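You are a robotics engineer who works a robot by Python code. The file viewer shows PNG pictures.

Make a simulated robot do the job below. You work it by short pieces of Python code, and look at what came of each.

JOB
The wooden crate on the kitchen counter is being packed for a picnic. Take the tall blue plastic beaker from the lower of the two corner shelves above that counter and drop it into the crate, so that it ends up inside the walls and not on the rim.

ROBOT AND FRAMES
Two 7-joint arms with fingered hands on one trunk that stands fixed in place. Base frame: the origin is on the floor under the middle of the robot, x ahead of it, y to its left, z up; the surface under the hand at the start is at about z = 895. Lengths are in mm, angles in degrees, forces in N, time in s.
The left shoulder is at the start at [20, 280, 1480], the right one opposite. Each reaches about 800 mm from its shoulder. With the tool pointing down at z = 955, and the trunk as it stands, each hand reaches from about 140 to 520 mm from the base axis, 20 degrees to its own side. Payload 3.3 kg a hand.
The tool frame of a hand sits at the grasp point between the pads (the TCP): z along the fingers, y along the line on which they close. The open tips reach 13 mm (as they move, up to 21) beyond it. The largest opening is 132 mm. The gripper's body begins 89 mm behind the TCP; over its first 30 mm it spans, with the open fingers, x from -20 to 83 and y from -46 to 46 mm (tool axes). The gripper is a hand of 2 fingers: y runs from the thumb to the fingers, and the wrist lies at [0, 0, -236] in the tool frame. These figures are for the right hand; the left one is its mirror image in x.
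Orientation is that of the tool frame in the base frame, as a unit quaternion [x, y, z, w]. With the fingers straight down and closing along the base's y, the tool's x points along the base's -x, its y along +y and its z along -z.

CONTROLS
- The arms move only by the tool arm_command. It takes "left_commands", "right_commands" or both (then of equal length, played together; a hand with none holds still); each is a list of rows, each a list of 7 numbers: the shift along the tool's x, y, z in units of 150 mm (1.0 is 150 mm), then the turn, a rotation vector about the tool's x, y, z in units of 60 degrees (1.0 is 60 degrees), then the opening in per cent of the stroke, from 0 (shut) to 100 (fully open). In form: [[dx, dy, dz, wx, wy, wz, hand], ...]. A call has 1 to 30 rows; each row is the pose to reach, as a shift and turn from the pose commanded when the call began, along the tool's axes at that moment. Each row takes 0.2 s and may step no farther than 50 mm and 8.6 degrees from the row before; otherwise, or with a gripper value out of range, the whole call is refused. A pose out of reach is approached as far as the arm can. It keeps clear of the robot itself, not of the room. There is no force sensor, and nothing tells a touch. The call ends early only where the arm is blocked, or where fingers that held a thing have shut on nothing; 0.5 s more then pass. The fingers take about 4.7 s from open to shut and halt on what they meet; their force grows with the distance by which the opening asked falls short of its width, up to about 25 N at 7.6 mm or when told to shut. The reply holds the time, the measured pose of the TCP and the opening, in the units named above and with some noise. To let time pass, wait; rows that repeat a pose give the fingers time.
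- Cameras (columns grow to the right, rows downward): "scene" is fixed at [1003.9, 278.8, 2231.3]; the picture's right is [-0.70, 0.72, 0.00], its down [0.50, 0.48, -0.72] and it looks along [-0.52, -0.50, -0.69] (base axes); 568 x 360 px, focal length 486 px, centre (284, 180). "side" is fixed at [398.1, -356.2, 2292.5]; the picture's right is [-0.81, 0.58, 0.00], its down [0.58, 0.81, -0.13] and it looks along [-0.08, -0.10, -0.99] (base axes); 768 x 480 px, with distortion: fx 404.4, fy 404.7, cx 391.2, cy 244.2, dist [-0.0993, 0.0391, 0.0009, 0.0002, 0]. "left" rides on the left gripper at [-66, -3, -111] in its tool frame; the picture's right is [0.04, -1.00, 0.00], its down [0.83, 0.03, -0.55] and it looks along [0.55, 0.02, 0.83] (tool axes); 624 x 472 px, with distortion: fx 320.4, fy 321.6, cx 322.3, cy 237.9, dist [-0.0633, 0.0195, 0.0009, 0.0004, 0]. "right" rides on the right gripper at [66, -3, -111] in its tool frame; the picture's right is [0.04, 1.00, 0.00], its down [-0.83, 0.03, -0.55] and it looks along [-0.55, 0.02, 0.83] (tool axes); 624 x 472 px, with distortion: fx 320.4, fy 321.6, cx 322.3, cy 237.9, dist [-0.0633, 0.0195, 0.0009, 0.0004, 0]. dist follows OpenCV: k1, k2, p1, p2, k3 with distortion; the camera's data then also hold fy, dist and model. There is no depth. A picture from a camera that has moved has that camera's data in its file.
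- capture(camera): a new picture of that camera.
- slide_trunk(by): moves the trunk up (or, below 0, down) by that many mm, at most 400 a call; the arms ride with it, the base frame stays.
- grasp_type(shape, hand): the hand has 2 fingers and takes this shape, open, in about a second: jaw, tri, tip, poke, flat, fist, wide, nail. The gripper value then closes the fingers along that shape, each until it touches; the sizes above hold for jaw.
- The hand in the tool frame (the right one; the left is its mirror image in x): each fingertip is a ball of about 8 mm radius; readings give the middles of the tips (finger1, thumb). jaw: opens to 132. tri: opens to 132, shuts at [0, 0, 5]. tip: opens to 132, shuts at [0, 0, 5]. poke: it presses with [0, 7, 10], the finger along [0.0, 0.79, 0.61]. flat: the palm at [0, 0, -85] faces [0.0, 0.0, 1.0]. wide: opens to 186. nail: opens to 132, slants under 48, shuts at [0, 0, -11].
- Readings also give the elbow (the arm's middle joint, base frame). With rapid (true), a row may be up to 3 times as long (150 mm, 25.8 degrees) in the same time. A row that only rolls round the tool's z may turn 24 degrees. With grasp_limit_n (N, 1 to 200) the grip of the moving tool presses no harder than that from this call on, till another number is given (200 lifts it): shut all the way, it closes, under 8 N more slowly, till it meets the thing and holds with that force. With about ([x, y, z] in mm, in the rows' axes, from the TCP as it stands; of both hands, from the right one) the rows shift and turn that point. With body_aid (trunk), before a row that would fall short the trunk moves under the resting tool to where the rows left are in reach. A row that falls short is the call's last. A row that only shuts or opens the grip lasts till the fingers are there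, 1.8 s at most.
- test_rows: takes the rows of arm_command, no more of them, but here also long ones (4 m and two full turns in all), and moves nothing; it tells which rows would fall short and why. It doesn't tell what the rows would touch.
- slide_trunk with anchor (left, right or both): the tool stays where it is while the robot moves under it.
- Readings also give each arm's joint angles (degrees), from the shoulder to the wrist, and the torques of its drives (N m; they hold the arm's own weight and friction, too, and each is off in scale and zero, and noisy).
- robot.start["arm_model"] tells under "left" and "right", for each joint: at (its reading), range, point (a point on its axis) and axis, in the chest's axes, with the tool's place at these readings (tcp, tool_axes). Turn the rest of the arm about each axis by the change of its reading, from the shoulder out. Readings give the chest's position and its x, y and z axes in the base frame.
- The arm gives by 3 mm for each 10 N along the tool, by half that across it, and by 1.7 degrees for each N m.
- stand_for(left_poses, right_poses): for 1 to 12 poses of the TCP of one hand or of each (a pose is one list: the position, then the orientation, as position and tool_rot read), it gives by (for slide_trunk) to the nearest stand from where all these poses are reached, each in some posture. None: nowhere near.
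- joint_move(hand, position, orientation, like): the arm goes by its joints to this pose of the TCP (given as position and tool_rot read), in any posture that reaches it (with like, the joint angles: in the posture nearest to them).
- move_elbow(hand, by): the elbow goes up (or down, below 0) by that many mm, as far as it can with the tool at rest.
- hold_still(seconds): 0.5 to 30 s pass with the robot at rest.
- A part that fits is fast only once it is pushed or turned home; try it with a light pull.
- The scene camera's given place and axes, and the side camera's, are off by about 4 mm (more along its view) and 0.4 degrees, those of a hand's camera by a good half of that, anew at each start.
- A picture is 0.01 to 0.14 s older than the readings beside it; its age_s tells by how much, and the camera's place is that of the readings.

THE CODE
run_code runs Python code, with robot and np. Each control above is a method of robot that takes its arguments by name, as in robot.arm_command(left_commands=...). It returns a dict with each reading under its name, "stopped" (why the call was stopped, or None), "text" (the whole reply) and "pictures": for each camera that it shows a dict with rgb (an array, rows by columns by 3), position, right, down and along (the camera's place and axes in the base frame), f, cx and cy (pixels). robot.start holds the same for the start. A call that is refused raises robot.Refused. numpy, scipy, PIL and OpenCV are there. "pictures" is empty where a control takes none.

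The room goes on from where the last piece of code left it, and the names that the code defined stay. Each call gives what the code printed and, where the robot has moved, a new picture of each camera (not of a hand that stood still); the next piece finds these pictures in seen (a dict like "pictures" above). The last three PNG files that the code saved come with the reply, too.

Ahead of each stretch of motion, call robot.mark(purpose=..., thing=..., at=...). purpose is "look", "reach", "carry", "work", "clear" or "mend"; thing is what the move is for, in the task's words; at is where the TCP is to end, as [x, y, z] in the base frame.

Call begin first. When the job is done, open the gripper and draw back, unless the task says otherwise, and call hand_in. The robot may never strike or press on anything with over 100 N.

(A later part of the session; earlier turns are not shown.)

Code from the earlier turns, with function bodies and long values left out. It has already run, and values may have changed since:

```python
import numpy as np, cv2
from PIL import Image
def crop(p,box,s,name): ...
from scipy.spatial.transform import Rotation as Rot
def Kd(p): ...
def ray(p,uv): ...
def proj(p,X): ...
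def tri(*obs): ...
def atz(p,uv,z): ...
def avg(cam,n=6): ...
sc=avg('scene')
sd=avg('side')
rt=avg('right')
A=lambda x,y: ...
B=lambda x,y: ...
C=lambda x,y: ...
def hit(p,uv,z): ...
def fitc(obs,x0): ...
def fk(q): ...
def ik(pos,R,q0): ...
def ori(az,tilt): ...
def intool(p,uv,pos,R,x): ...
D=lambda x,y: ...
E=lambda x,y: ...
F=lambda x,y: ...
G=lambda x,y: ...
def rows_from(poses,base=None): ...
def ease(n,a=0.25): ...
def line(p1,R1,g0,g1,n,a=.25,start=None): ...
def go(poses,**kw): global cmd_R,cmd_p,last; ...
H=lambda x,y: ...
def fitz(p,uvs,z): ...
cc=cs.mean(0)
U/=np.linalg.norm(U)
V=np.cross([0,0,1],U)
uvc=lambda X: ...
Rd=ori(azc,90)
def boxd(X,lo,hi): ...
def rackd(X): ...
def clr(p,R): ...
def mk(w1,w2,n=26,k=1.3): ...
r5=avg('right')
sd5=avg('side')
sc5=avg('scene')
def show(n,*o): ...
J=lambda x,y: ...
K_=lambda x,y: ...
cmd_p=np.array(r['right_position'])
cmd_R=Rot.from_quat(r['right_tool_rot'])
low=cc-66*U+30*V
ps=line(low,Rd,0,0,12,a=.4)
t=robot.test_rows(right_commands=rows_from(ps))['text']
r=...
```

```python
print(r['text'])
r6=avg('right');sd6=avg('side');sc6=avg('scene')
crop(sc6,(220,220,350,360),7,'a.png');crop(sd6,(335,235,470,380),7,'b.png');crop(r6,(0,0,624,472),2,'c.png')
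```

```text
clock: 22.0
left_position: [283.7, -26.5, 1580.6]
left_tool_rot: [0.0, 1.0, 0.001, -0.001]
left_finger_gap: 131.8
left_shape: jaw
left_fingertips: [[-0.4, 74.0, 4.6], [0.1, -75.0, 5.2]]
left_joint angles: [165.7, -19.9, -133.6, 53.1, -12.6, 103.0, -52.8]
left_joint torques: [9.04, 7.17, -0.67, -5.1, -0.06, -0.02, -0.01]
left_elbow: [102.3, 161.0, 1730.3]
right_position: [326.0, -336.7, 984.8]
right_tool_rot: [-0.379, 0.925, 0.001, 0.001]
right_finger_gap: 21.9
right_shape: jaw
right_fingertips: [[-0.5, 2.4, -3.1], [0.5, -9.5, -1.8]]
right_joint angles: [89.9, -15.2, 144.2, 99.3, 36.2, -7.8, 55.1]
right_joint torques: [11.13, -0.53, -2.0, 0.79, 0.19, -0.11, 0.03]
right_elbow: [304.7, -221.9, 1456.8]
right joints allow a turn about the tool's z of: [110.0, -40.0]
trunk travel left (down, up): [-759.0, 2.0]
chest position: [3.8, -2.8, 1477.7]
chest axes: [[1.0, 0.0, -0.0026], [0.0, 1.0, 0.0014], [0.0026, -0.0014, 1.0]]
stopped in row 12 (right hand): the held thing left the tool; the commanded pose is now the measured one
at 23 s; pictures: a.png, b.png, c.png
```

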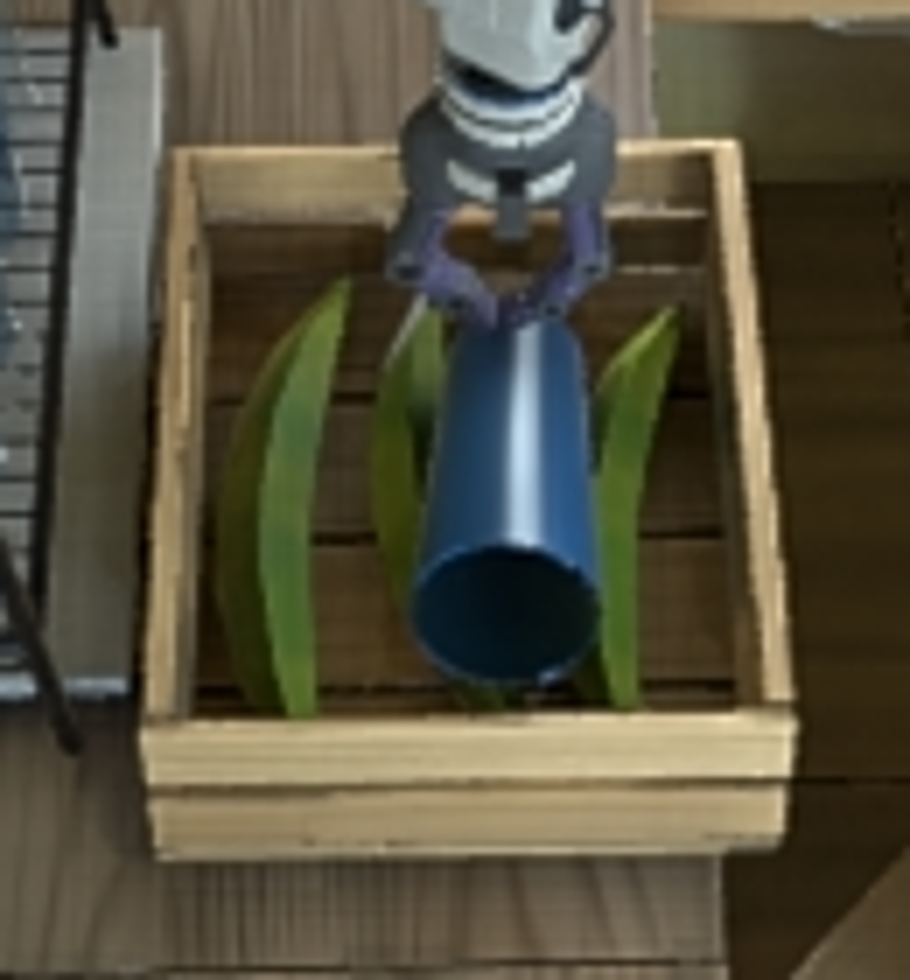

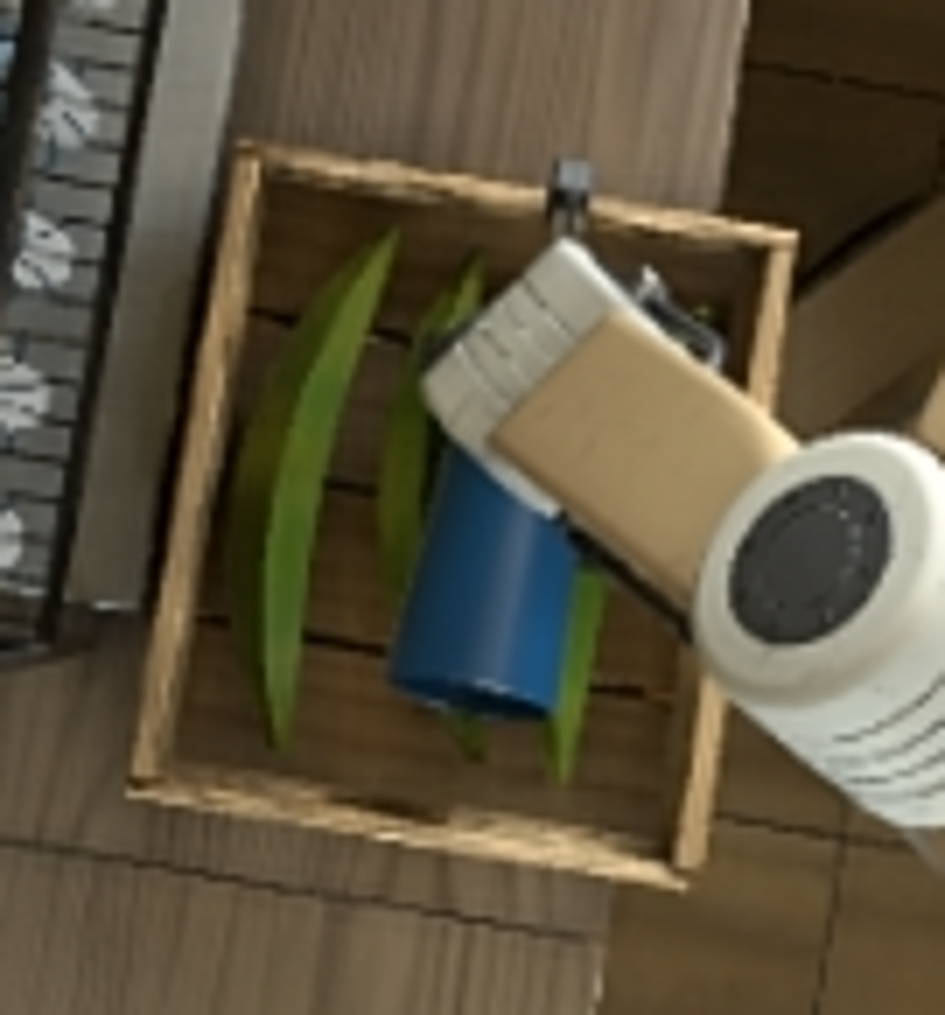

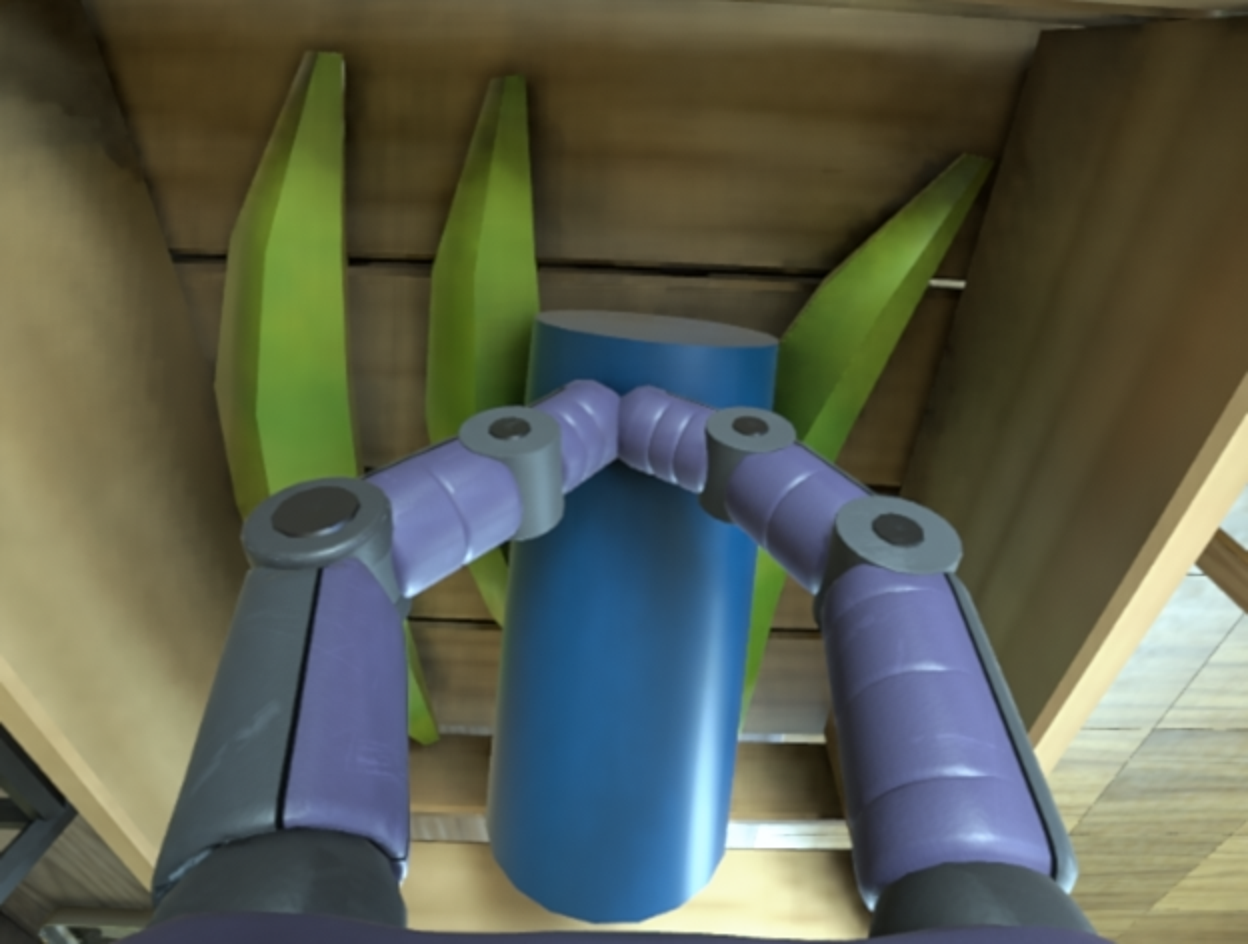

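```python
up=cmd_p+[0,0,230]
ps=line(up,cmd_R,0,0,18,a=.45)
ps=[(p,R,float(np.clip(10+(p[2]-cmd_p[2])*0.9,0,100))) for p,R,g in ps]
t=robot.test_rows(right_commands=rows_from(ps))['text'];print(t)
if t.startswith('every row'):
    robot.mark(purpose='clear',thing='tall blue plastic beaker',at=list(up.round()))
    r=go(ps)
    r7=avg('right');sd7=avg('side');sc7=avg('scene')
    crop(sc7,(220,220,350,360),7,'a.png');crop(sd7,(335,235,470,380),7,'b.png');crop(r7,(130,0,500,310),4,'c.png')
```

```text
every row is in reach
right fingertips at the last pose, as now bent (base frame): [[326.0, -335.0, 1212.0], [334.0, -344.0, 1211.0]]
{'stopped': None, 'clock': 27.3, 'right_position': [326.4, -336.6, 1214.3], 'right_tool_rot': [-0.379, 0.925, 0.001, 0.001], 'right_finger_gap': 131.4, 'right_shape': 'jaw', 'right_fingertips': [[0.0, 74.2, 5.2], [0.3, -75.4, 4.6]], 'right_joint angles': [135.4, -16.9, 145.6, 124.5, 36.5, 17.3, 41.4], 'right_joint torques': [9.46, 0.74, -2.38, -2.31, 0.06, 0.05, -0.02], 'right_elbow': [232.6, -211.1, 1663.7], "right joints allow a turn about the tool's z of": [130.0, 0.0], 'chest position': [3.4, -2.4, 1477.9]}
aim [ 326.  -336.7 1214.8] rot err [ 0. -0.  0.]
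at 27 s; pictures: scene, right, side, a.png, b.png, c.png
```

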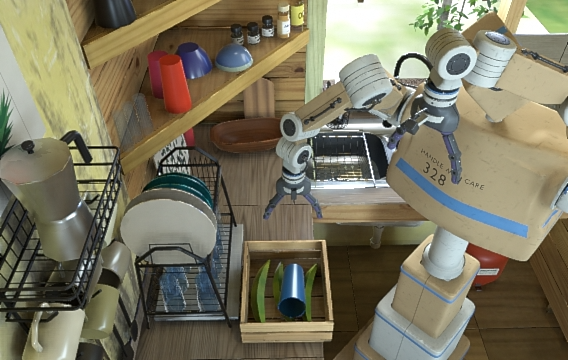

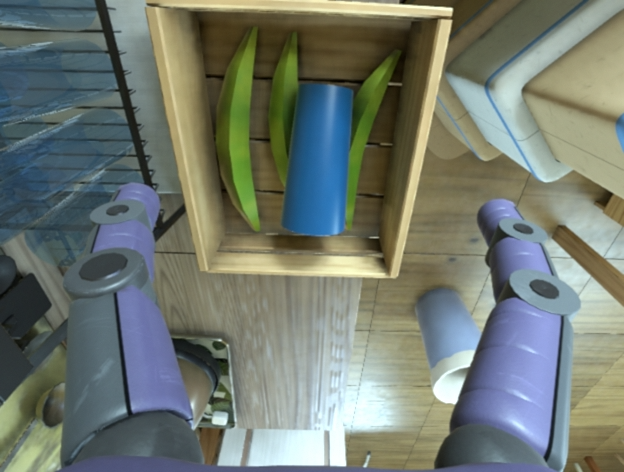

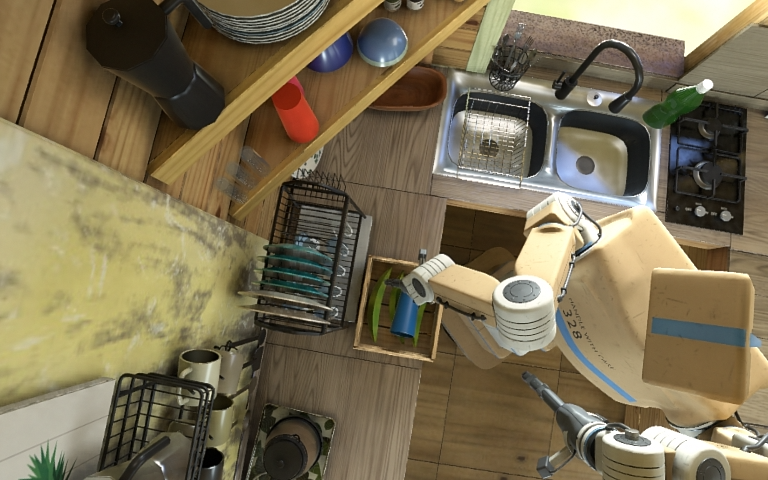

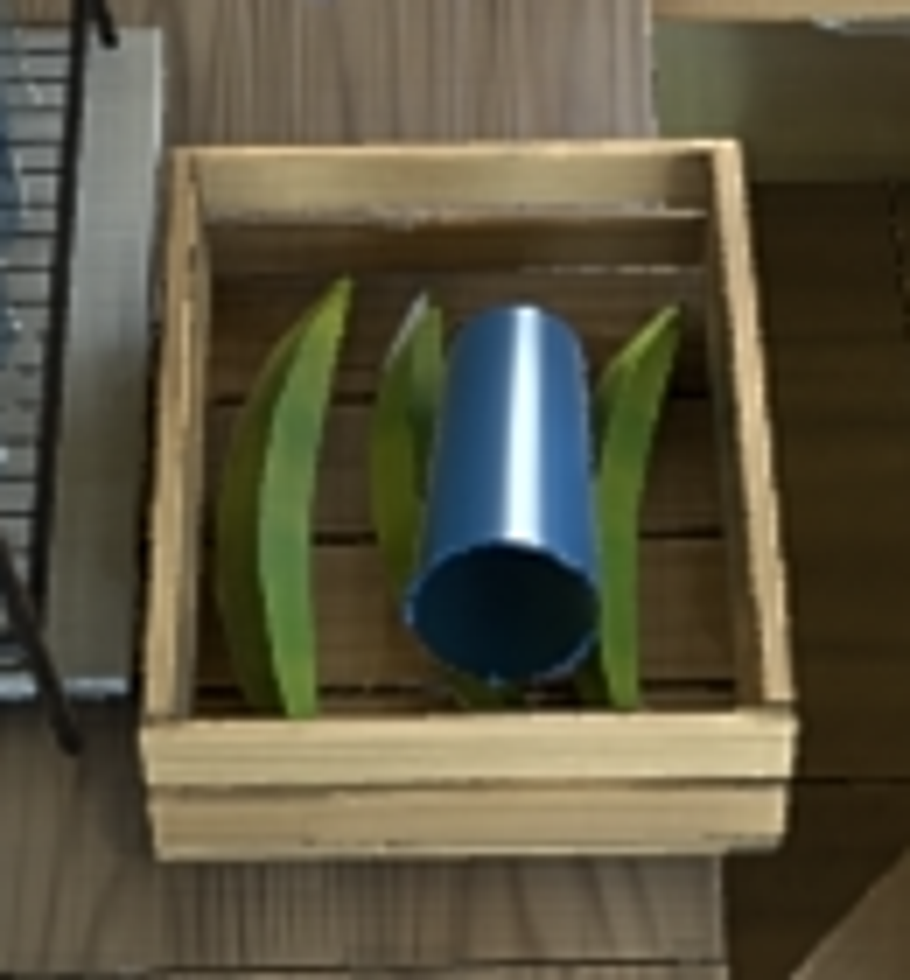

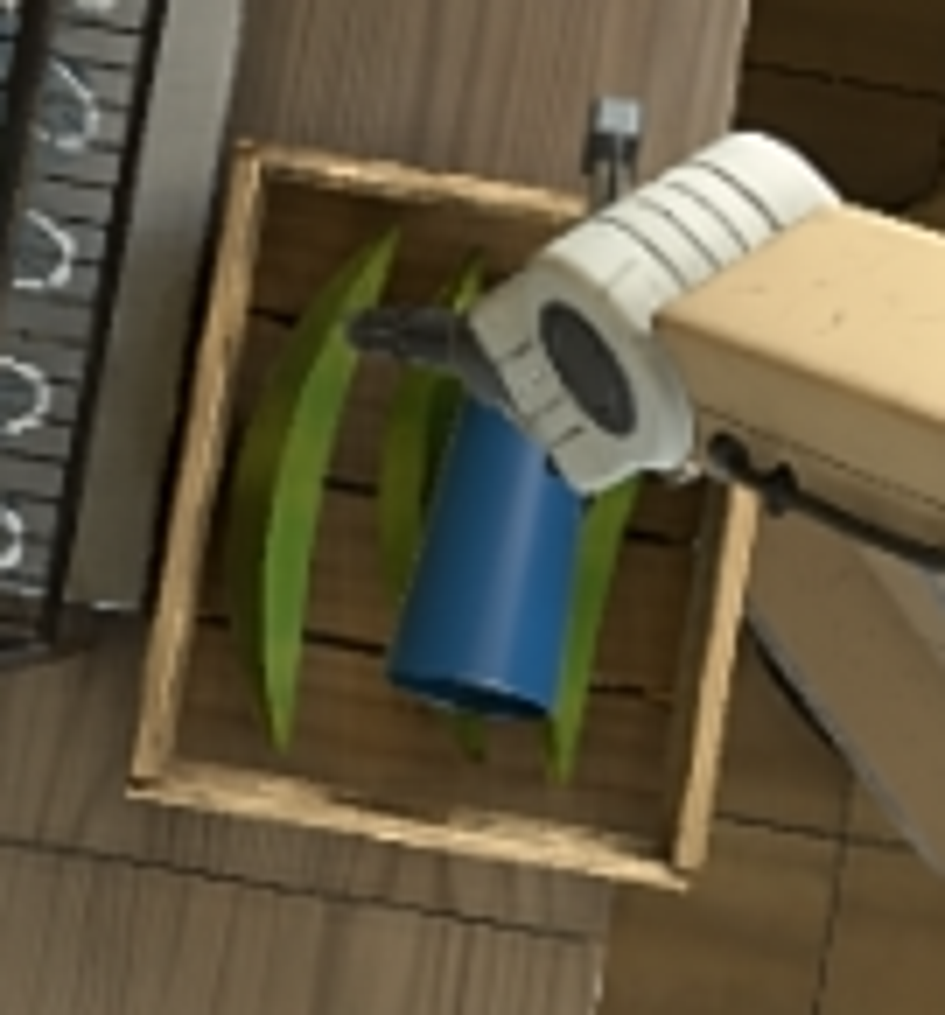

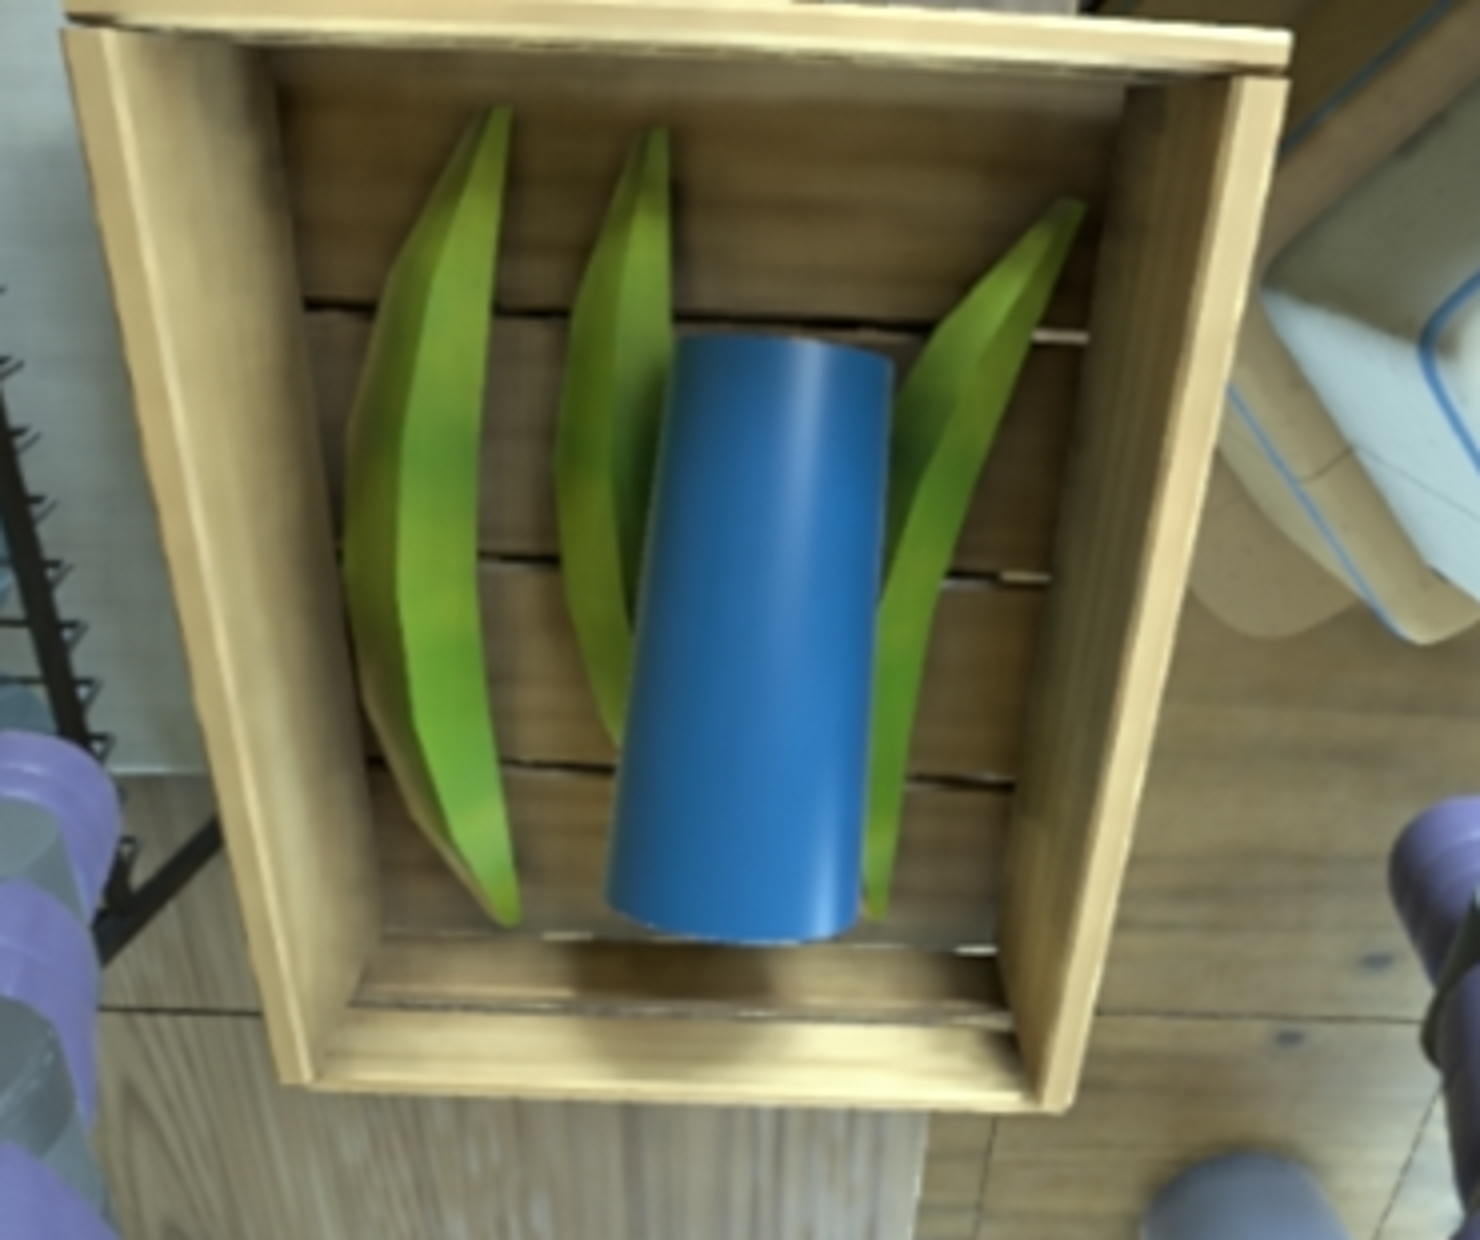

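```python
show('mouth',(sc7,F(503,614)),(sd7,E(470,697)))
for n,a0,b0,a1,b1 in [('b2',(533,272),(433,762),(478,255),(478,758)),('b3',(681,310),(578,780),(705,308),(560,785))]:
    f=lambda u:uvc(atz(sd,E(*u),930));ang=lambda d:np.degrees(np.arctan2(d[1],d[0]))
    print(n,'shift',(f(a1)+f(b1)-f(a0)-f(b0))/2,'turn',round(ang(f(b1)-f(a1))-ang(f(b0)-f(a0)),1))
im=np.hstack([sd['rgb'][20:350,190:420],sd7['rgb'][20:350,190:420]])
Image.fromarray(im).resize((im.shape[1]*3,im.shape[0]*3),Image.BICUBIC).save('a.png')
```

```text
mouth [ 439.8 -240.3  982.4] [82. 17.] [0.4, 0.4]
b2 shift [-5. -3.] turn 11.6
b3 shift [0. 2.] turn -4.8
at 27 s; pictures: a.png
```

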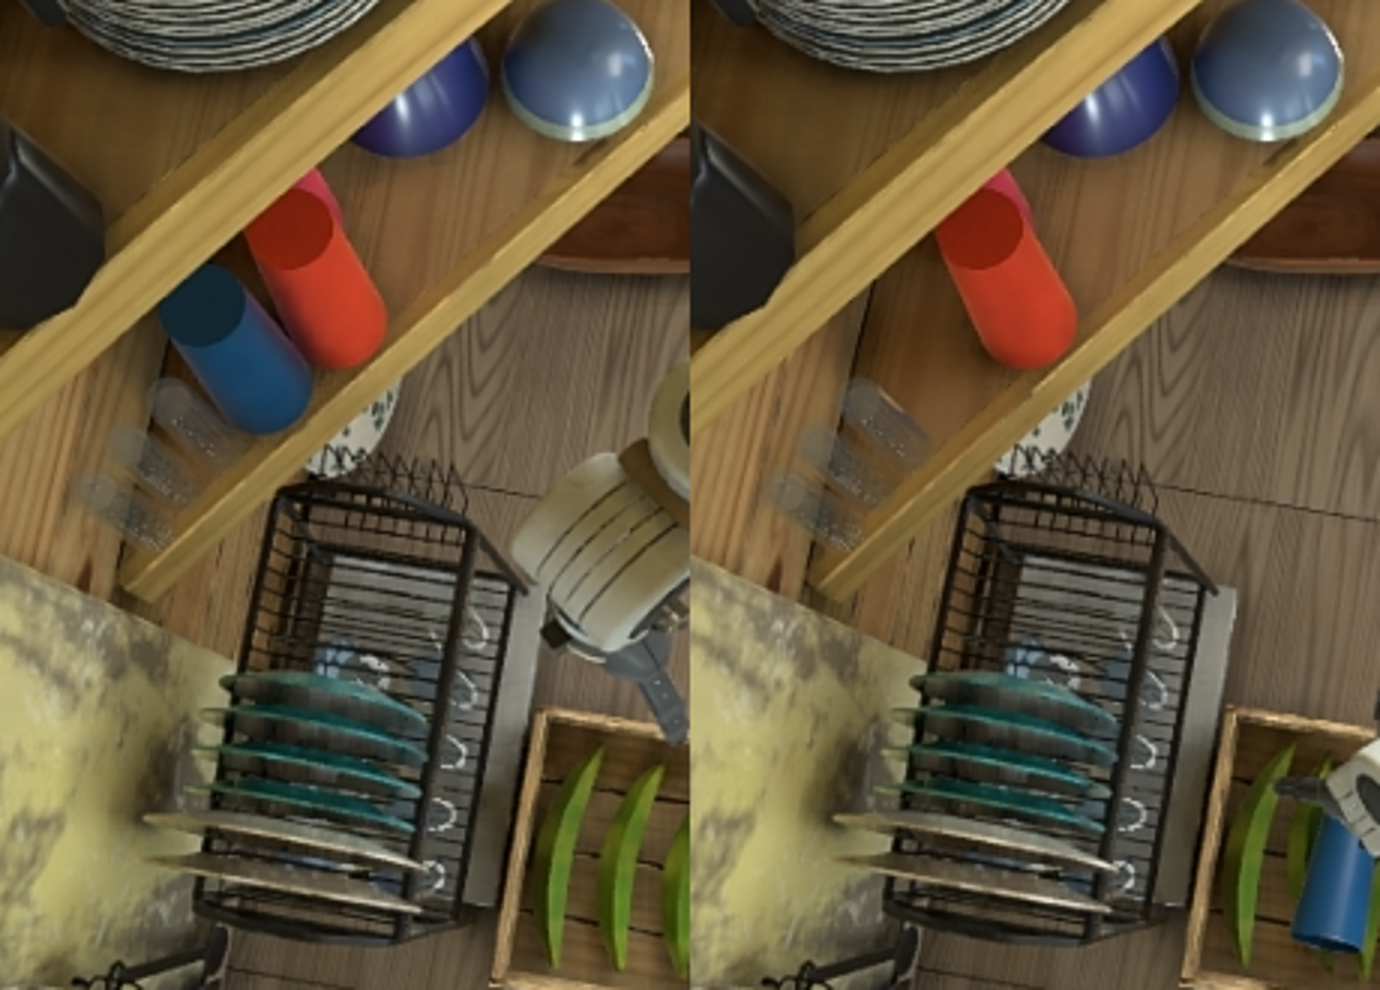

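Request:
hand_in()

```text
Handed in.
```

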